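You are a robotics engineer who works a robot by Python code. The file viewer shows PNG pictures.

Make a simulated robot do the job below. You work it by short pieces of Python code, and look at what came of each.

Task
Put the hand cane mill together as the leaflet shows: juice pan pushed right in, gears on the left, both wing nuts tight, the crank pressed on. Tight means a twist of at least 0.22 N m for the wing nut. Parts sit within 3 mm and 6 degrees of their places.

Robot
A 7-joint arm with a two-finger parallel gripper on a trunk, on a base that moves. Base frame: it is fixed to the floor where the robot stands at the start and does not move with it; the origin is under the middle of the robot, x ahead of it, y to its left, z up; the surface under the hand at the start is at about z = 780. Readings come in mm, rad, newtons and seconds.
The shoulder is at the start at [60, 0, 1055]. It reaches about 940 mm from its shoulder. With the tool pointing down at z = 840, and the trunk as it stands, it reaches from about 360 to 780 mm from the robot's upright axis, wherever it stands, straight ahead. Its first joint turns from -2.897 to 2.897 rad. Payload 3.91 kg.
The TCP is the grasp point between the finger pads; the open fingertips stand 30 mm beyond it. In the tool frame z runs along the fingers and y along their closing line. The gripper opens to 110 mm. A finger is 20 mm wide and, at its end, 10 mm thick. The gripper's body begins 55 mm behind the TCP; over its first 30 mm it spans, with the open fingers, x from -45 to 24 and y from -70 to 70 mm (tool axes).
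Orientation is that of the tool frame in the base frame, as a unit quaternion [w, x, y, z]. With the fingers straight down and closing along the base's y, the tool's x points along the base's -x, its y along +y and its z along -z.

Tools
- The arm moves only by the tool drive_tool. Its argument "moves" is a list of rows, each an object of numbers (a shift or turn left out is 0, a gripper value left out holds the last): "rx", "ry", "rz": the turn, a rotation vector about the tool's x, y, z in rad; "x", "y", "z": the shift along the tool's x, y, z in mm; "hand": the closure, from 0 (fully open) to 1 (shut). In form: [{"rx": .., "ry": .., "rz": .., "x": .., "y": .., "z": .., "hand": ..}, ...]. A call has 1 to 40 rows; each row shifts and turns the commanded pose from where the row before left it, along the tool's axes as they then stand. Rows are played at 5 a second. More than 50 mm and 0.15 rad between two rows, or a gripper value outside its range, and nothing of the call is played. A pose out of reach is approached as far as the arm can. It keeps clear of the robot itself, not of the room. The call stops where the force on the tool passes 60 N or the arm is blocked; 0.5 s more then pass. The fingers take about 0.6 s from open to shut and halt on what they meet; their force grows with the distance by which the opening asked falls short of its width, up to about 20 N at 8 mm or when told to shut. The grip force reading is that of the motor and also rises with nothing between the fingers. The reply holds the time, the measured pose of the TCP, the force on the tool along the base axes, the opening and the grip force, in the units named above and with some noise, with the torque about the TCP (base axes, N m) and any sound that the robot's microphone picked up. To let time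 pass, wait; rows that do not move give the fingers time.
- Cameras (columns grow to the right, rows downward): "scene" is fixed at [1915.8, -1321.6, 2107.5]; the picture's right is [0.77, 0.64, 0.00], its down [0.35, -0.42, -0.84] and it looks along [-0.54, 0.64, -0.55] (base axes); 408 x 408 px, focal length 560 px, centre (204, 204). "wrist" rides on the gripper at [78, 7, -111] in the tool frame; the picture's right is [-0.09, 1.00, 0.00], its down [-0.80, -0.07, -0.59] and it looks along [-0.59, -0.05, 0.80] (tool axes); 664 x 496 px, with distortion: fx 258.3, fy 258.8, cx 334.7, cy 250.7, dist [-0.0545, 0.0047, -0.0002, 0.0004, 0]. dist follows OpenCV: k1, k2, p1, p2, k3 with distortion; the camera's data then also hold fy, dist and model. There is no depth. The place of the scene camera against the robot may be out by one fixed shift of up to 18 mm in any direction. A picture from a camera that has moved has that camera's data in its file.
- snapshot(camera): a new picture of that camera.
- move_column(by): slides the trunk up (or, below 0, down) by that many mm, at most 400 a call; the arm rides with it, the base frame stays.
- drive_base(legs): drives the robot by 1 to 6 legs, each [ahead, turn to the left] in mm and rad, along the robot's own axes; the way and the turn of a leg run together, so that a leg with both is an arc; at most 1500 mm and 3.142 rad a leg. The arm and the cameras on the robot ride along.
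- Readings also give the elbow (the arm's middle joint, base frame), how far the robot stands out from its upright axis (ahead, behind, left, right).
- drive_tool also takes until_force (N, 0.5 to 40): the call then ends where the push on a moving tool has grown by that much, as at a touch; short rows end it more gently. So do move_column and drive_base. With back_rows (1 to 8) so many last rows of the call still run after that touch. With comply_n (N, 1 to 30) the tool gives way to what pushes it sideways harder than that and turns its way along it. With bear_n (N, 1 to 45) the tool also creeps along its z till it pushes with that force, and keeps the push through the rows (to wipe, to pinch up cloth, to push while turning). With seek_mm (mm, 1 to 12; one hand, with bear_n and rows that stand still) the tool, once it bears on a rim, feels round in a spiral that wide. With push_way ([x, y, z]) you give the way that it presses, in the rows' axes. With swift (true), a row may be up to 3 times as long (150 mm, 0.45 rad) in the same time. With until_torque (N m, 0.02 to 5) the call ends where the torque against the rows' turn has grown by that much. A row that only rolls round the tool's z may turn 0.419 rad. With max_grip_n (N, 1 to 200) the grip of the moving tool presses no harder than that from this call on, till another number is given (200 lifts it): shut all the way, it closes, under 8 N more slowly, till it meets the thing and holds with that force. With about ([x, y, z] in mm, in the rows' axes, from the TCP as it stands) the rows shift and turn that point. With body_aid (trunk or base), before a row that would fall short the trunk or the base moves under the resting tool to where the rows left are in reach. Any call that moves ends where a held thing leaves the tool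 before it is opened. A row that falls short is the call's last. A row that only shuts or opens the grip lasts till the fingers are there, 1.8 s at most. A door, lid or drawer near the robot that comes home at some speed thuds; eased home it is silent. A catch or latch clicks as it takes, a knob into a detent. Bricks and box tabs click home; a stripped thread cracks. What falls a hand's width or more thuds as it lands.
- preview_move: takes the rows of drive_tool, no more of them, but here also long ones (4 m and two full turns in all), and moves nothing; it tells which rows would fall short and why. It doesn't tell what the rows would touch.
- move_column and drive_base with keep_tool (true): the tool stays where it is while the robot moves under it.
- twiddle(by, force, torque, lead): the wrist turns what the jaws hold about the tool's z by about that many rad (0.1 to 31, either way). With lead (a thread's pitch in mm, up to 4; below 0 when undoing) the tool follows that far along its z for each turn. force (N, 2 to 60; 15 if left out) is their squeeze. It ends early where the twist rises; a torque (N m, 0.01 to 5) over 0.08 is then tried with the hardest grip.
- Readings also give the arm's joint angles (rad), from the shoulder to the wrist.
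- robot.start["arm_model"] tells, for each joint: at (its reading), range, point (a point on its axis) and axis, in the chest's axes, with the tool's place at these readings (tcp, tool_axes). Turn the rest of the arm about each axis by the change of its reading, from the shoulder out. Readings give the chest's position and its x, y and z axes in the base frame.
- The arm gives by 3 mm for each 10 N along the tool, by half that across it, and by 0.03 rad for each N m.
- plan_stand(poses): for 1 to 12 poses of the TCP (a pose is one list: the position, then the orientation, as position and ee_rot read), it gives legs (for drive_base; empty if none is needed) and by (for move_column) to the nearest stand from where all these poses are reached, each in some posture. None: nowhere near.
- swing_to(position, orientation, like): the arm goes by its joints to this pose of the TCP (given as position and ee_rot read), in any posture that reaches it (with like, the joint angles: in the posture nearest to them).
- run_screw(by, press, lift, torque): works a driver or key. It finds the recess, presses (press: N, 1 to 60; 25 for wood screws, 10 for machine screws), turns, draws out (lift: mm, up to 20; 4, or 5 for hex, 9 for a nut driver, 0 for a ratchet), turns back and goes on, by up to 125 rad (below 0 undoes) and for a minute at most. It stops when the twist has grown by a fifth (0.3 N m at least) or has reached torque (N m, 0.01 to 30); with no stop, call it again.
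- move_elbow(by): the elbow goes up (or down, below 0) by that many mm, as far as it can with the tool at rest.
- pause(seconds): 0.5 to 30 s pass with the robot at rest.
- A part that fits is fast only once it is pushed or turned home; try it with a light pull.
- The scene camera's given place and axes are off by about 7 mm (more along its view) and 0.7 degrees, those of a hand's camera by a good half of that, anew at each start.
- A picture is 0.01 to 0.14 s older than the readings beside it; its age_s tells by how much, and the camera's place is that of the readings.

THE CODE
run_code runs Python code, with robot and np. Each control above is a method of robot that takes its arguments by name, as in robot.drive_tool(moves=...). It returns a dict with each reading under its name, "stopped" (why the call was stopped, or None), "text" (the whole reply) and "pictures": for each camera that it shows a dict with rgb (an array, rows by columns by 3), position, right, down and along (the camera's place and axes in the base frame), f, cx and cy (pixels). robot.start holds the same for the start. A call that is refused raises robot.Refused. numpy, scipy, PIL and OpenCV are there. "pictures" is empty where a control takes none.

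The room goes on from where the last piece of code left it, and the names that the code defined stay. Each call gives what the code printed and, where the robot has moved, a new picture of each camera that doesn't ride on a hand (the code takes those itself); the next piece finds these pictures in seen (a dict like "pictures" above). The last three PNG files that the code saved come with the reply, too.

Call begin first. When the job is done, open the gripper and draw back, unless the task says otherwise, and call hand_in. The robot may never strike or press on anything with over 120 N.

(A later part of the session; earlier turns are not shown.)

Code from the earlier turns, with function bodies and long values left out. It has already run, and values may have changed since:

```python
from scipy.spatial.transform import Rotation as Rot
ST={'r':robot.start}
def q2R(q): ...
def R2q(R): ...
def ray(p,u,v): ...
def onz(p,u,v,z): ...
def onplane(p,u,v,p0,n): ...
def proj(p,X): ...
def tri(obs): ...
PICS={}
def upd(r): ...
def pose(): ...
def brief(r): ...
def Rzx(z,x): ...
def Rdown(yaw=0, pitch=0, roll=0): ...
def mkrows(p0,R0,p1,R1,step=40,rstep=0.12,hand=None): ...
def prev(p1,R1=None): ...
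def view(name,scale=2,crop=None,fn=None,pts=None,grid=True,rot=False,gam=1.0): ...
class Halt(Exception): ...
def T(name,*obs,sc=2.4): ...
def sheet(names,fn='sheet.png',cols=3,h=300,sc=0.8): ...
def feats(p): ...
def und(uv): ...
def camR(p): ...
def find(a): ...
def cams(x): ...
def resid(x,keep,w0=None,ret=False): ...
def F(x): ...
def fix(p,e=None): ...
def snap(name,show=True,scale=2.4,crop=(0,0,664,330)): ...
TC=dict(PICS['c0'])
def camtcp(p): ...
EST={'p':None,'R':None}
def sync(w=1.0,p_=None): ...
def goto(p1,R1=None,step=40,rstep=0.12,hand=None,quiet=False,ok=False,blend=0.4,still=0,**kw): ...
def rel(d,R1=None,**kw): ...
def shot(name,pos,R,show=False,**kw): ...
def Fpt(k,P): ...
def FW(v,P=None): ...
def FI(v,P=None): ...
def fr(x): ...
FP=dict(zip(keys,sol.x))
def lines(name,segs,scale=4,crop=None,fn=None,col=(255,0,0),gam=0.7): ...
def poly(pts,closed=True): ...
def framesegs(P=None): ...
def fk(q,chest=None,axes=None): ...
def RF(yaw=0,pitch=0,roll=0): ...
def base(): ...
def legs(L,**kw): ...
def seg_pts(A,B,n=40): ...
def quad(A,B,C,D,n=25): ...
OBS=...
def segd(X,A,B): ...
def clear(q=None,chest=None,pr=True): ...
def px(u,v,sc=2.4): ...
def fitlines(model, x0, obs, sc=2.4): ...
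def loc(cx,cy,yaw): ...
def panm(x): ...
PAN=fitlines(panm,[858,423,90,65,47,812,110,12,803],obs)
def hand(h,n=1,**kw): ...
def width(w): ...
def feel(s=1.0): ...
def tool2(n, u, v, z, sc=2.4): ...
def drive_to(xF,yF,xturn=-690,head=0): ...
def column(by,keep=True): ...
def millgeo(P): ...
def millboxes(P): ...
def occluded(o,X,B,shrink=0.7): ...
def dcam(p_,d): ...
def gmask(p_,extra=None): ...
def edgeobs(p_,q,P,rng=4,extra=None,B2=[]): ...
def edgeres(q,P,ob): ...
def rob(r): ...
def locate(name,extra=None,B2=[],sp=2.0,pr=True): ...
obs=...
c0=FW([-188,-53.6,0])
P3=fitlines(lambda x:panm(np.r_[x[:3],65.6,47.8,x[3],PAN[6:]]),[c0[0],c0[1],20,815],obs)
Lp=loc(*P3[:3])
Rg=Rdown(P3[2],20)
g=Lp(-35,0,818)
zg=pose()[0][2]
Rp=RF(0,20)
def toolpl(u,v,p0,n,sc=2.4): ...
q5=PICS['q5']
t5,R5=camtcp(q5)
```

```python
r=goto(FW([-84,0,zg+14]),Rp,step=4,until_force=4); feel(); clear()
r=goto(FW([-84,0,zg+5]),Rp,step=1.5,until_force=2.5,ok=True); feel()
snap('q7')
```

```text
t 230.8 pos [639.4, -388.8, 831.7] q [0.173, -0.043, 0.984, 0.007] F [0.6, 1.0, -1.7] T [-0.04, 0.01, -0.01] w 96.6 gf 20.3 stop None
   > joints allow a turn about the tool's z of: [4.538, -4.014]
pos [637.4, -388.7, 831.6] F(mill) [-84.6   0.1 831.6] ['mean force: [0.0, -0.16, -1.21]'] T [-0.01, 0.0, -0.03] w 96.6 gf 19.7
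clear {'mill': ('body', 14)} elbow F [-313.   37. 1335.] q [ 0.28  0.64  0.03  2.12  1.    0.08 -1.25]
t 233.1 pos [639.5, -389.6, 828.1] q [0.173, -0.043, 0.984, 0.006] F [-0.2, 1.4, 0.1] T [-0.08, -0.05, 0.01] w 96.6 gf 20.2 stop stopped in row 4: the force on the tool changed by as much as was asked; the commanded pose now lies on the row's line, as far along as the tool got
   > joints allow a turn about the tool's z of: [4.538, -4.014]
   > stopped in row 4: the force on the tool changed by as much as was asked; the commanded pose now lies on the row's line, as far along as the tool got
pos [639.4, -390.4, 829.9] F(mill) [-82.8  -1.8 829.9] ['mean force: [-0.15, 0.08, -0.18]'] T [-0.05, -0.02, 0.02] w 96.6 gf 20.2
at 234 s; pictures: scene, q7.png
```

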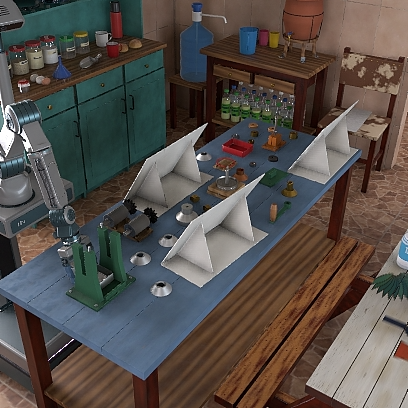

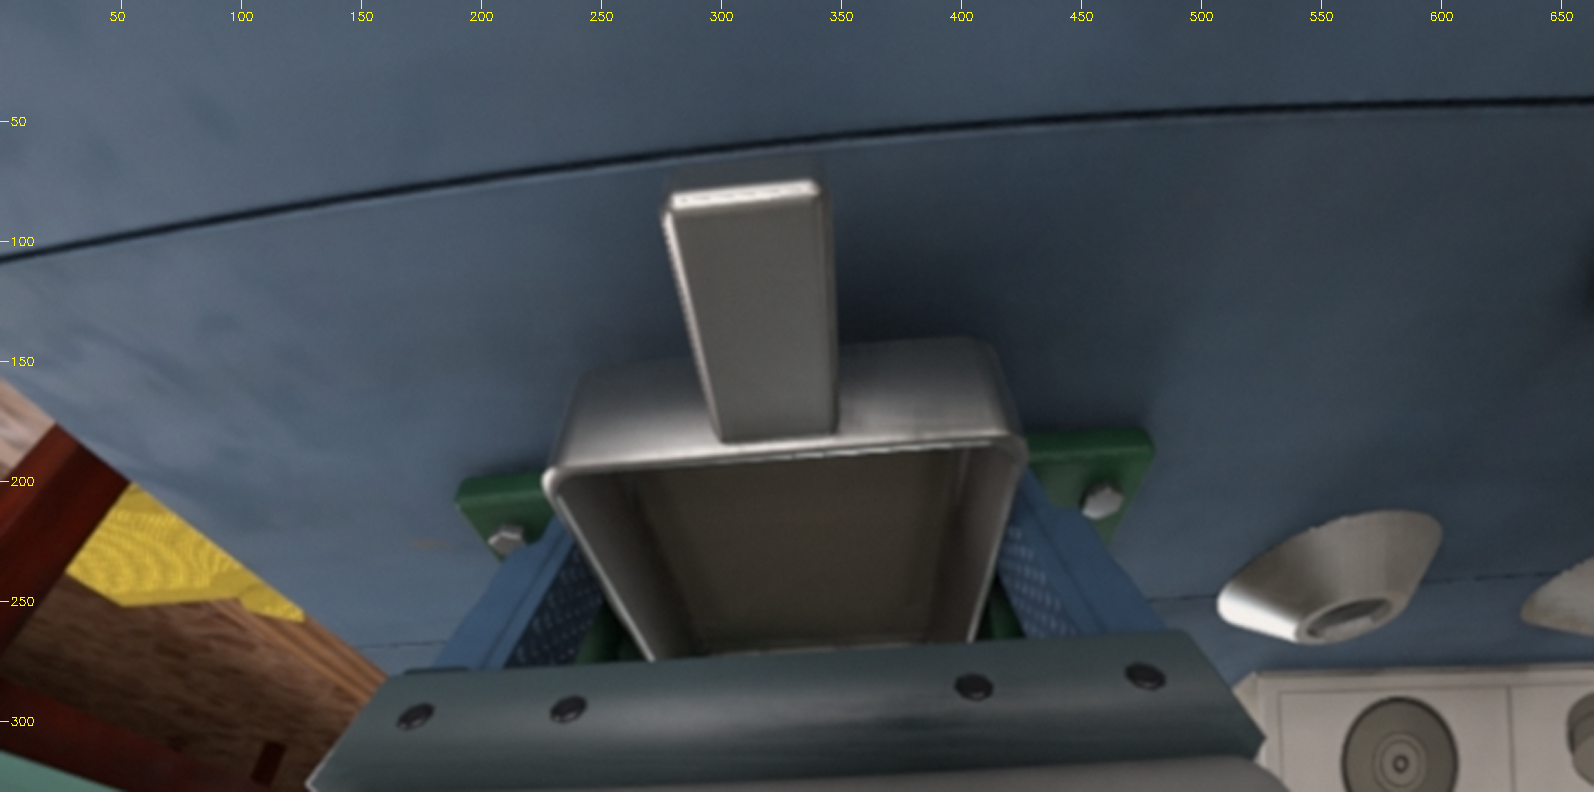

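```python
hand(0,2)
goto(FW([-147,0,850]),Rp,step=10,quiet=True)
hand(width(50),1)
goto(FW([-147,0,836]),Rp,step=5,quiet=True,until_force=4)
snap('q8')
f4=PICS['f4L']; q2=PICS['q2L']
print(FI(onz(q2,340,162,792.5)),FI(onz(PICS['f3'],*px(810,461),792.5)))
print(FI(tri([(q2,303,174.5),(f4,298,112)])[0]),FI(tri([(q2,303,173),(f4,297,108)])[0]))
```

```text
t 235.0 pos [639.5, -390.4, 829.8] q [0.173, -0.043, 0.984, 0.006] F [-0.4, -0.9, 0.6] T [0.02, 0.0, 0.0] w 109.9 gf 0.1 stop None
   > mean force: [-0.12, 0.15, -0.15]
   > joints allow a turn about the tool's z of: [4.538, -4.014]
t 237.8 pos [575.0, -394.8, 850.2] q [0.177, -0.043, 0.983, 0.009] F [0.2, -0.4, -0.3] T [0.03, -0.01, -0.02] w 50.0 gf 0.1 stop None
   > mean force: [-0.09, 0.12, -0.09]
   > joints allow a turn about the tool's z of: [5.061, -4.189]
[ 58.994   6.318 792.5  ] [ 61.071   2.067 792.5  ]
[ 70.861 -50.048 800.045] [ 63.924 -49.335 802.481]
at 239 s; pictures: scene, q8.png
```

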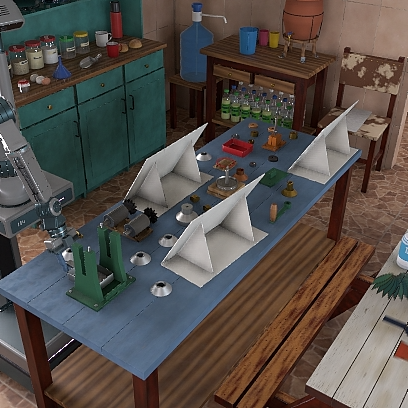

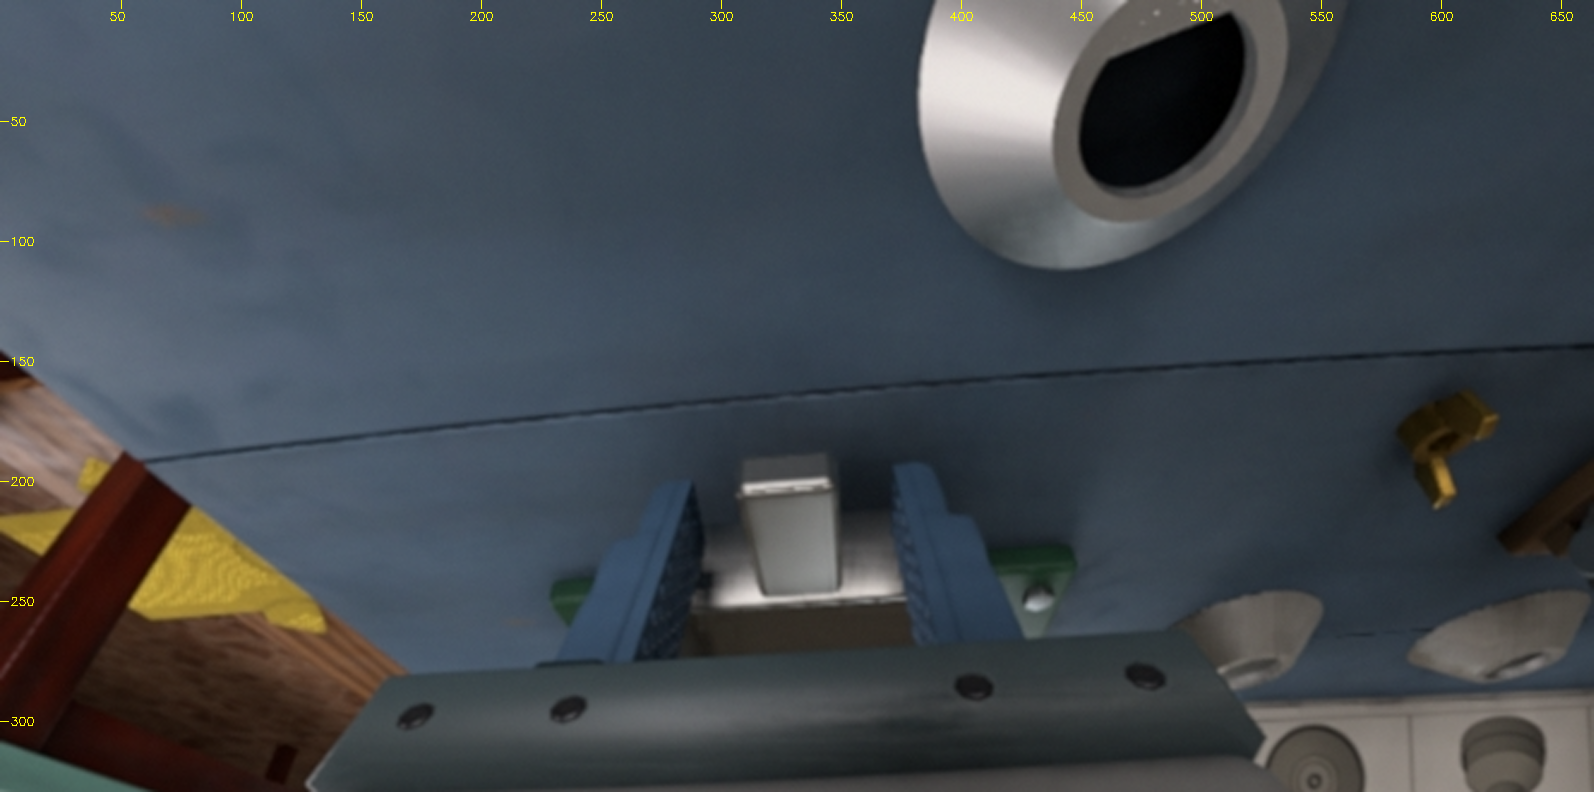

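```python
hand(1,3); feel()
p0=FI(EST['p'])
r=goto(FW([-112,p0[1],p0[2]]),Rp,step=4,until_force=8,ok=True); feel()
if not r['stopped']:
    r=goto(FW([-92,p0[1],p0[2]]),Rp,step=1.5,until_force=8,ok=True); feel()
snap('q9')
```

```text
t 240.2 pos [574.0, -394.4, 837.2] q [0.174, -0.043, 0.984, 0.01] F [0.6, 0.0, 0.9] T [-0.02, 0.09, 0.02] w 23.7 gf 19.7 stop None
   > mean force: [0.16, -0.11, 0.05]
   > joints allow a turn about the tool's z of: [5.061, -4.189]
pos [573.9, -394.4, 837.2] F(mill) [-148.4   -0.   837.2] ['mean force: [0.24, -0.33, -0.13]'] T [-0.01, 0.12, -0.02] w 23.7 gf 20.0
t 243.5 pos [609.4, -392.0, 837.7] q [0.178, -0.041, 0.983, 0.009] F [-1.8, -0.9, 2.7] T [-0.05, -0.04, -0.02] w 23.7 gf 19.9 stop None
   > joints allow a turn about the tool's z of: [6.109, -5.411]
pos [609.6, -391.9, 837.7] F(mill) [-112.6   -0.7  837.7] ['mean force: [-0.81, -0.3, 2.66]'] T [-0.04, -0.03, -0.03] w 23.7 gf 19.9
t 246.7 pos [616.0, -391.9, 836.3] q [0.175, -0.043, 0.984, 0.009] F [-1.7, -1.0, 2.2] T [0.05, 0.02, -0.03] w 23.7 gf 19.8 stop stopped in row 9: the force on the tool changed by as much as was asked; the commanded pose now lies on the row's line, as far along as the tool got
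   > joints allow a turn about the tool's z of: [4.712, -4.189]
   > stopped in row 9: the force on the tool changed by as much as was asked; the commanded pose now lies on the row's line, as far along as the tool got
pos [616.0, -391.7, 836.5] F(mill) [-106.2   -1.1  836.5] ['mean force: [-2.44, -1.44, 0.75]'] T [-0.03, -0.08, -0.03] w 23.7 gf 19.8
at 248 s; pictures: scene, q9.png
```

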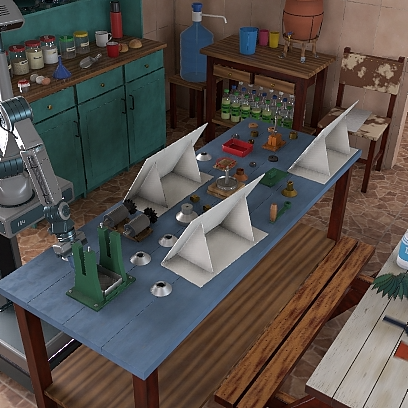

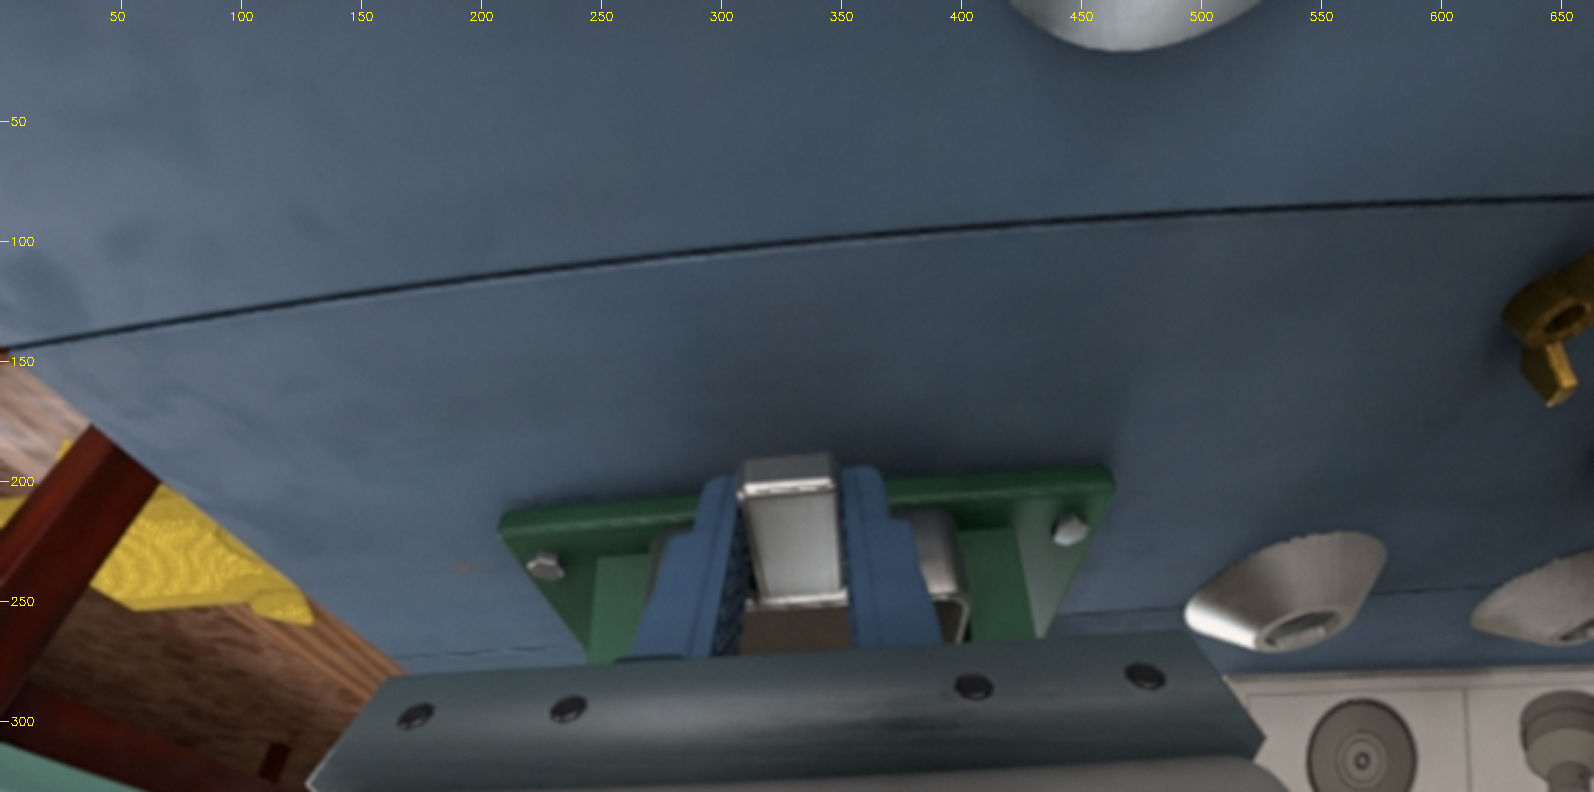

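```python
p0=FI(EST['p'])
for k in range(3):
    r=goto(FW([p0[0]+1.0*(k+1),p0[1],p0[2]]),Rp,step=1,blend=0,quiet=True,still=2); feel(0.5)
goto(FW([p0[0]+0.5,p0[1],p0[2]]),Rp,step=2,blend=0,quiet=True)
hand(width(50),2); sync()
goto(FW([-130,0,880]),Rp,step=15,quiet=True)
goto(FW([-140,0,1070]),RF(0,10),quiet=True,hand=0)
shot('q10',FW([20,0,1070]),RF(0,0),True); locate('q10'); clear()
```

```text
pos [616.1, -391.9, 836.6] F(mill) [-106.1   -1.3  836.6] ['mean force: [-3.96, -0.21, 0.46]'] T [-0.02, -0.07, -0.01] w 23.7 gf 20.1
pos [616.1, -391.9, 836.7] F(mill) [-106.1   -1.3  836.7] ['mean force: [-5.59, -1.07, 0.94]'] T [-0.03, -0.03, 0.02] w 23.7 gf 20.5
pos [616.3, -391.9, 836.6] F(mill) [-105.9   -1.3  836.6] ['mean force: [-9.24, -1.32, 0.76]'] T [0.03, 0.02, 0.0] w 23.7 gf 19.9
t 253.0 pos [617.5, -390.2, 837.5] q [0.172, -0.043, 0.984, 0.009] F [-0.3, 0.1, 0.3] T [-0.03, 0.0, 0.02] w 49.5 gf 0.0 stop None
   > mean force: [-0.67, -0.31, 0.24]
   > joints allow a turn about the tool's z of: [4.712, -4.014]
q10 n 313 med|r| 0.18 d [-1.23 -0.37 -0.02] [ 0.04 -0.    0.09] sd [0.31 0.34 0.35] TCP(mill) [  21.34    0.34 1070.25] read [  22.39   -0.25 1069.8 ]
clear {'mill': ('body', 125)} elbow F [-303.  119. 1336.] q [-0.12  0.65 -0.5   1.27  0.31  1.3  -0.39]
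at 258 s; pictures: scene, q10.png
```

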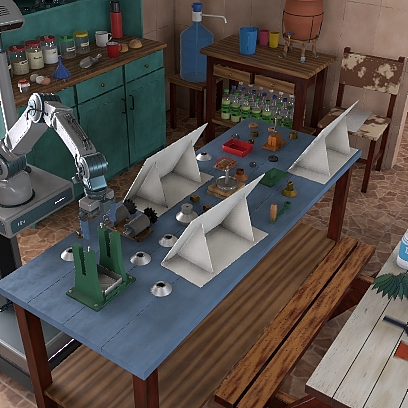

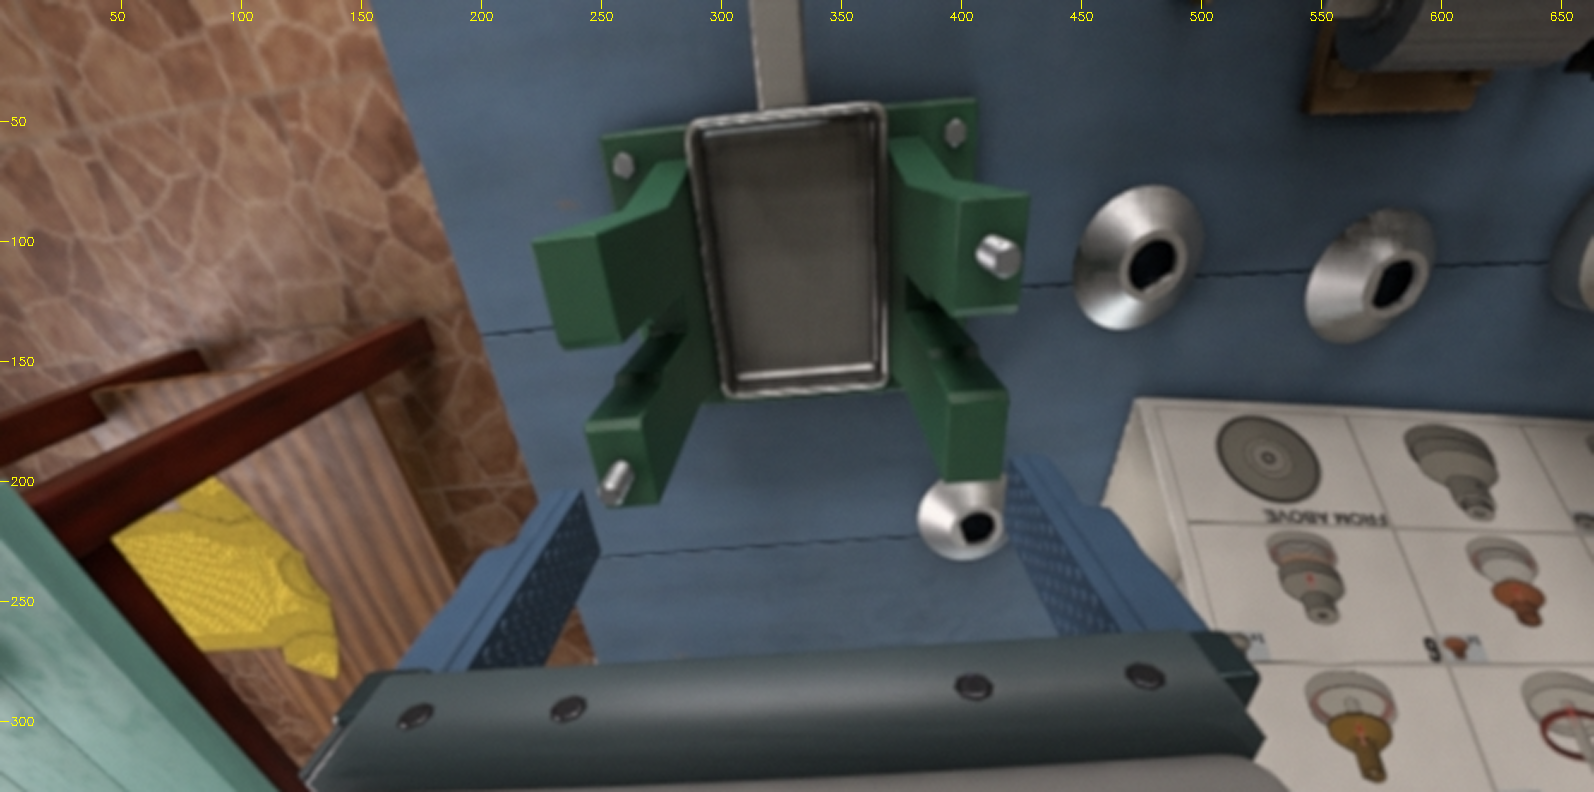

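```python
shot('q11',FW([65,-50,1060]),RF(-90,0)); locate('q11'); clear()
q=PICS['q11L']
S=[(FW([x,-50,z]),FW([x,50,z])) for x,z in[(60,826.5)]]
view('q11',scale=6,crop=(230,0,430,200),gam=0.7)
for n,u,v in [('q10L',805,392),('q10L',790,108)]: print(FI(onz(PICS[n],*px(u,v),826.5)))
```

```text
q11 n 264 med|r| 0.21 d [-0.06  2.41  1.25] [ 0.01 -0.01 -0.07] sd [0.38 0.35 0.4 ] TCP(mill) [  63.63  -48.15 1060.01] read [  64.66  -49.06 1059.4 ]
clear {'mill': ('body', 114)} elbow F [-247.  114. 1271.] q [-0.11  0.9  -0.81  0.98  0.6   1.47  1.03]
[ 60.007   0.019 826.5  ]
[-74.353   3.61  826.5  ]
at 261 s; pictures: scene, q11.png
```

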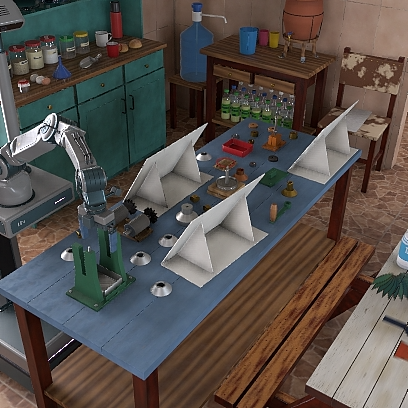

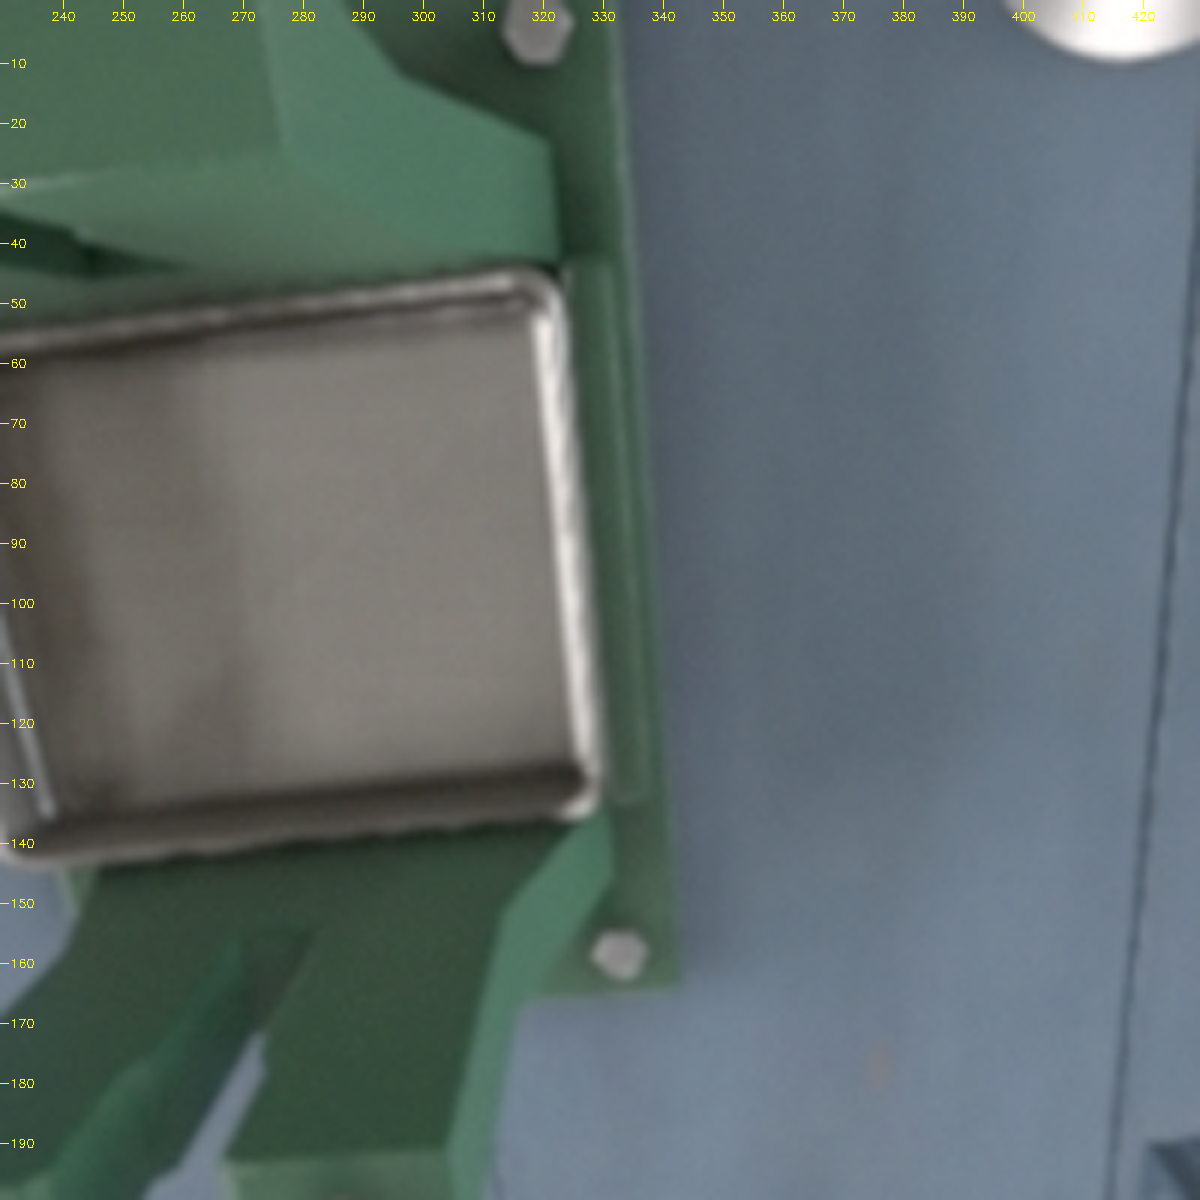

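```python
goto(FW([-60,100,1080]),RF(-30,0),quiet=True); clear()
shot('s1',FW([-100,300,1000]),RF(0,0),True); clear()
shot('s2',FW([-155,270,950]),RF(90,0),True); clear()
shot('s3',FW([-155,190,900]),RF(90,40),True); clear()
```

```text
clear {'mill': ('body', 133)} elbow F [-389.  175. 1387.] q [-0.5   0.43 -0.69  1.65  0.29  1.17  0.26]
clear {'leaf1': ('body2', 72), 'mill': ('body2', 167)} elbow F [-401.  240. 1374.] q [-0.77  0.48 -0.48  1.76  0.26  0.96  0.18]
clear {'leaf1': ('body2', 135), 'mill': ('cam', 133)} elbow F [-404.  187. 1392.] q [-0.49  0.38 -0.13  2.04  0.08  0.73 -1.27]
clear {'mill': ('body2', 23)} elbow F [-341.   36. 1356.] q [ 0.36  0.56  0.28  2.17  0.87  0.73 -2.44]
at 270 s; pictures: scene, s1.png, s2.png, s3.png
```

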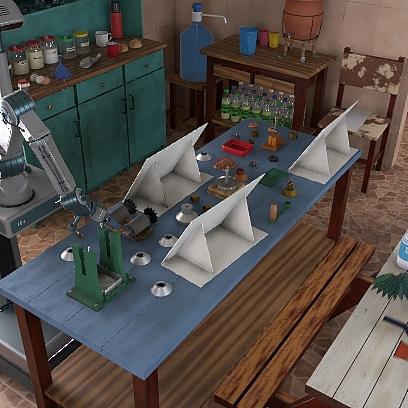

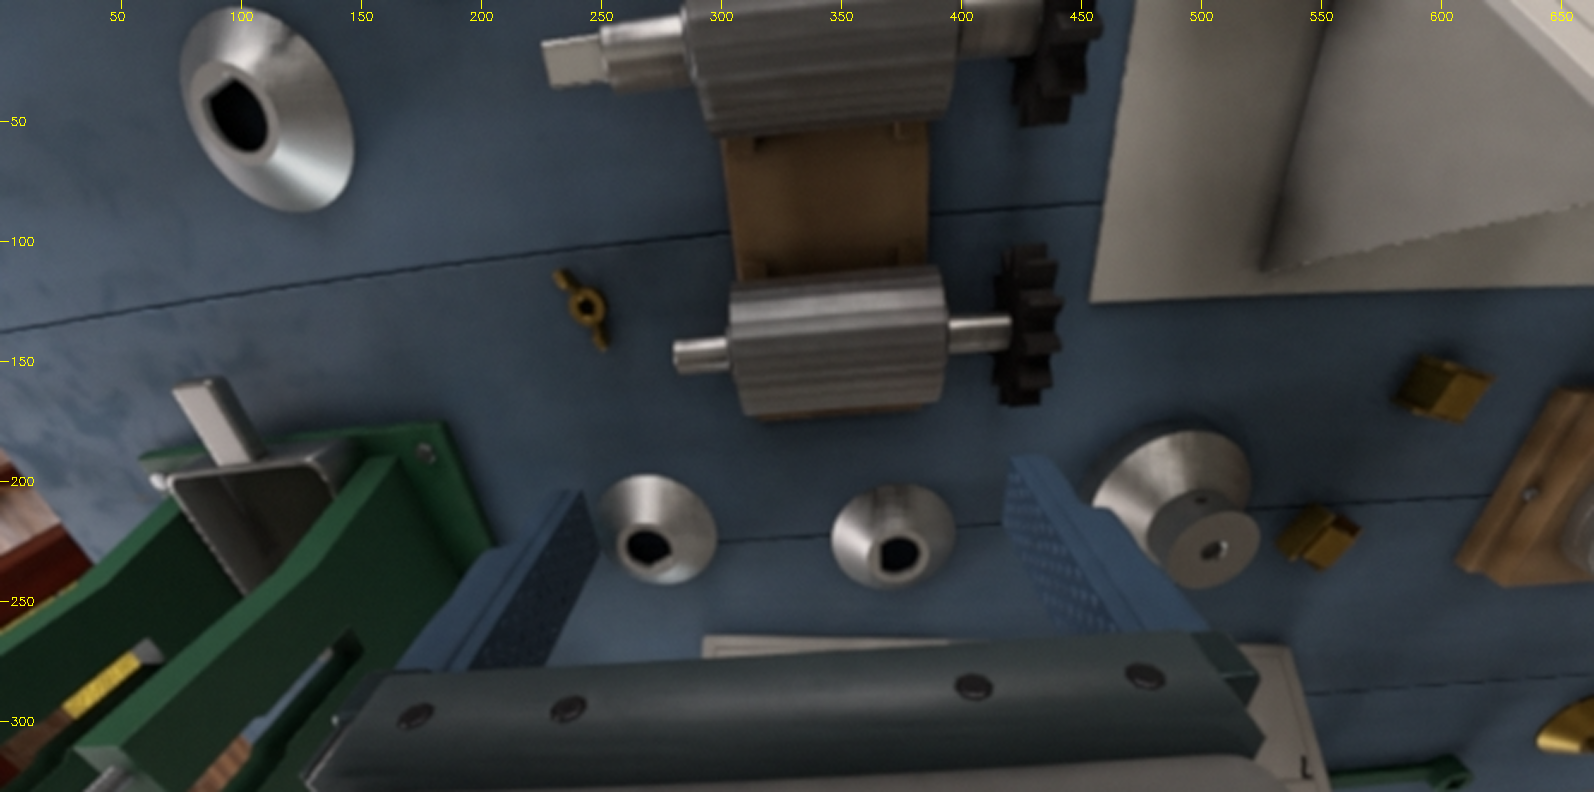

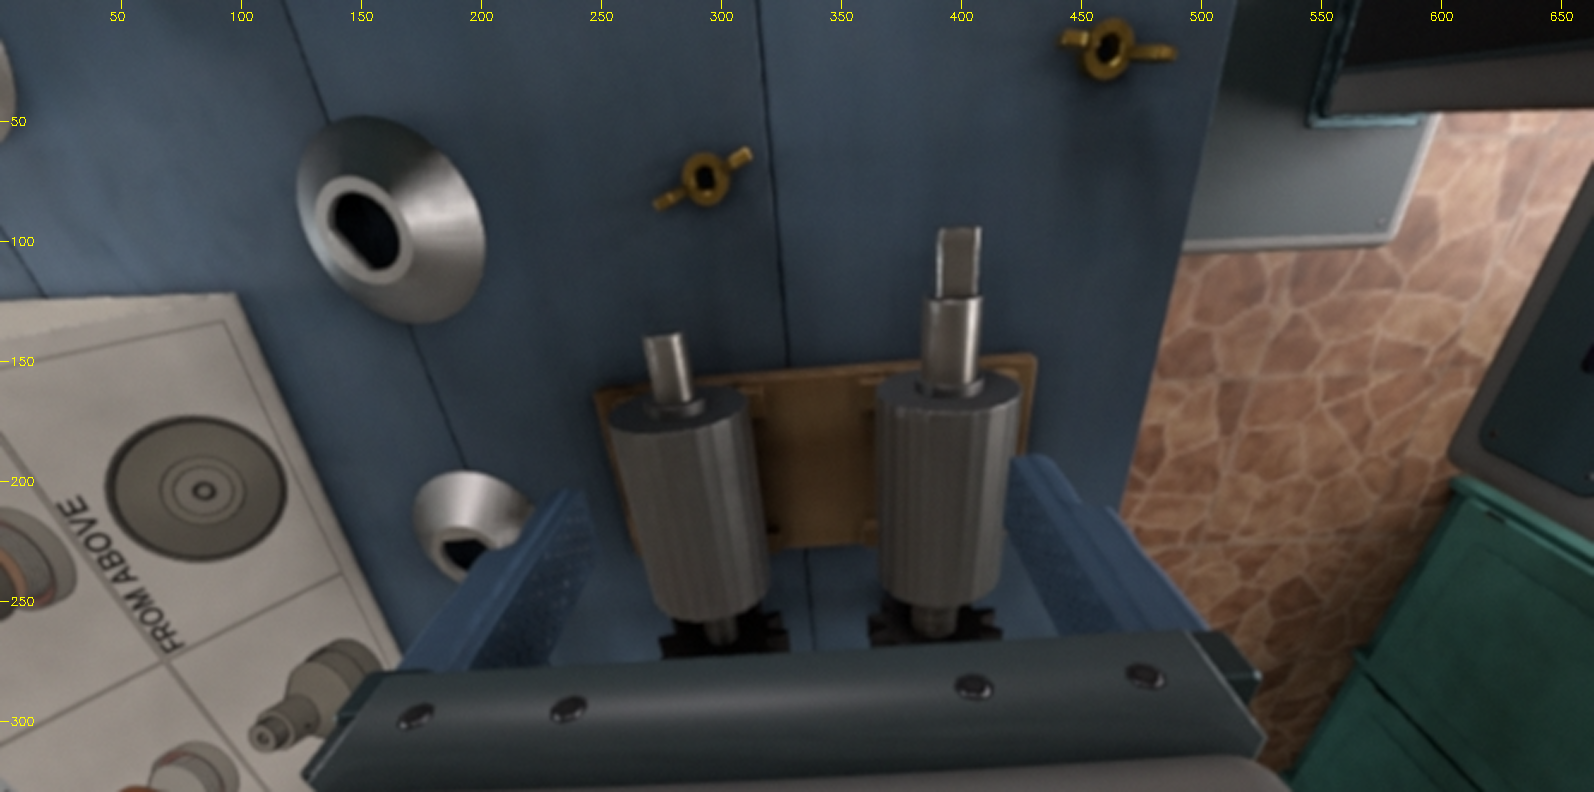

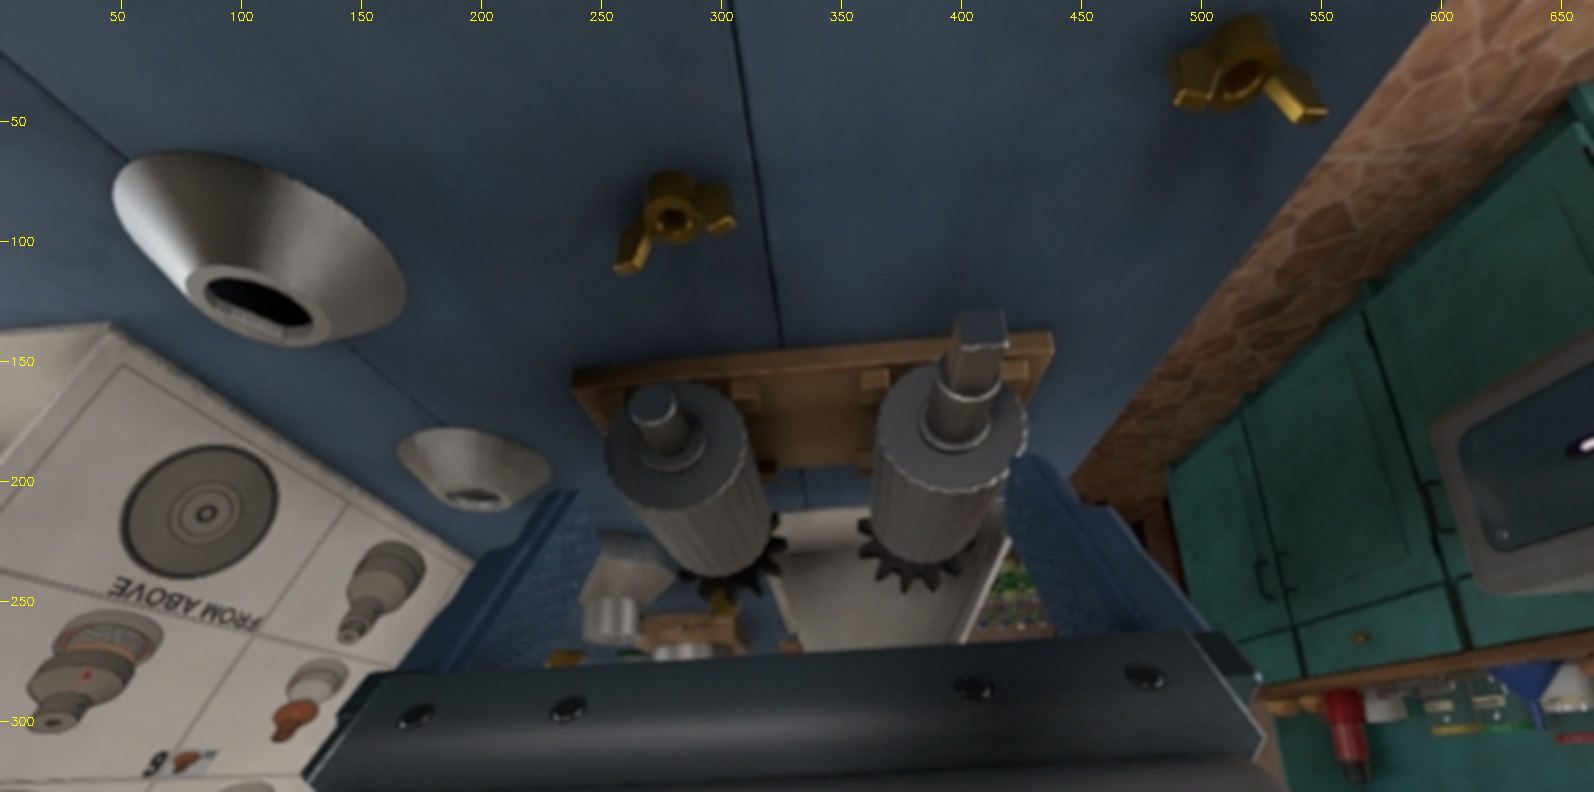

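```python
def handclear(p,R,w=110):
    out={}
    for o,X in OBS.items():
        Xt=(X-p)@R; ds={}
        for k,lo,hi in [('fing',[-10,-w/2-20,-55],[10,w/2+20,30]),('body',[-45,-72,-85],[24,72,-55]),('body2',[-46,-102,-135],[36,102,-85]),('wrist',[-50,-50,-250],[50,50,-135]),('cam',[30,-20,-145],[105,35,-95])]:
            ds[k]=np.linalg.norm(np.maximum(0,np.maximum(np.array(lo)-Xt,Xt-hi)),axis=1).min()
        k=min(ds,key=ds.get); out[o]=(ds[k],k)
    o=min(out,key=out.get); return out[o][0],o,out[o][1]
_goto=goto
def goto(p1,R1=None,margin=15,**kw):
    p0,R0=EST['p'],EST['R']; R1_=R0 if R1 is None else R1; rv=Rot.from_matrix(R0.T@R1_).as_rotvec()
    if margin is not None:
        c=[handclear(p0+(np.array(p1)-p0)*t,R0@Rot.from_rotvec(rv*t).as_matrix(),ST['r']['grip_width']) for t in np.linspace(0,1,15)]
        m=min(c)
        if m[0]<margin and m[0]<c[0][0]-1: raise Halt('path too close: %s'%(m,))
    return _goto(p1,R1,**kw)
goto(FW([-170,250,940]),RF(90,20),quiet=True); clear()
shot('s4',FW([-155,310,940]),RF(90,15),False); clear()
view('s1',scale=7,crop=(270,85,460,185),gam=0.7)
view('s2',scale=6,crop=(240,80,440,280),gam=0.7)
view('s4',scale=6,crop=(220,20,450,250),gam=0.6)
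```

```text
clear {'leaf1': ('body', 180), 'mill': ('cam', 108)} elbow F [-397.  124. 1397.] q [-0.06  0.35  0.14  2.18  0.53  0.61 -1.81]
clear {'leaf1': ('body', 114), 'mill': ('cam', 140)} elbow F [-386.  162. 1388.] q [-0.28  0.4   0.09  2.06  0.37  0.61 -1.51]
at 273 s; pictures: scene, s1.png, s2.png, s4.png
```

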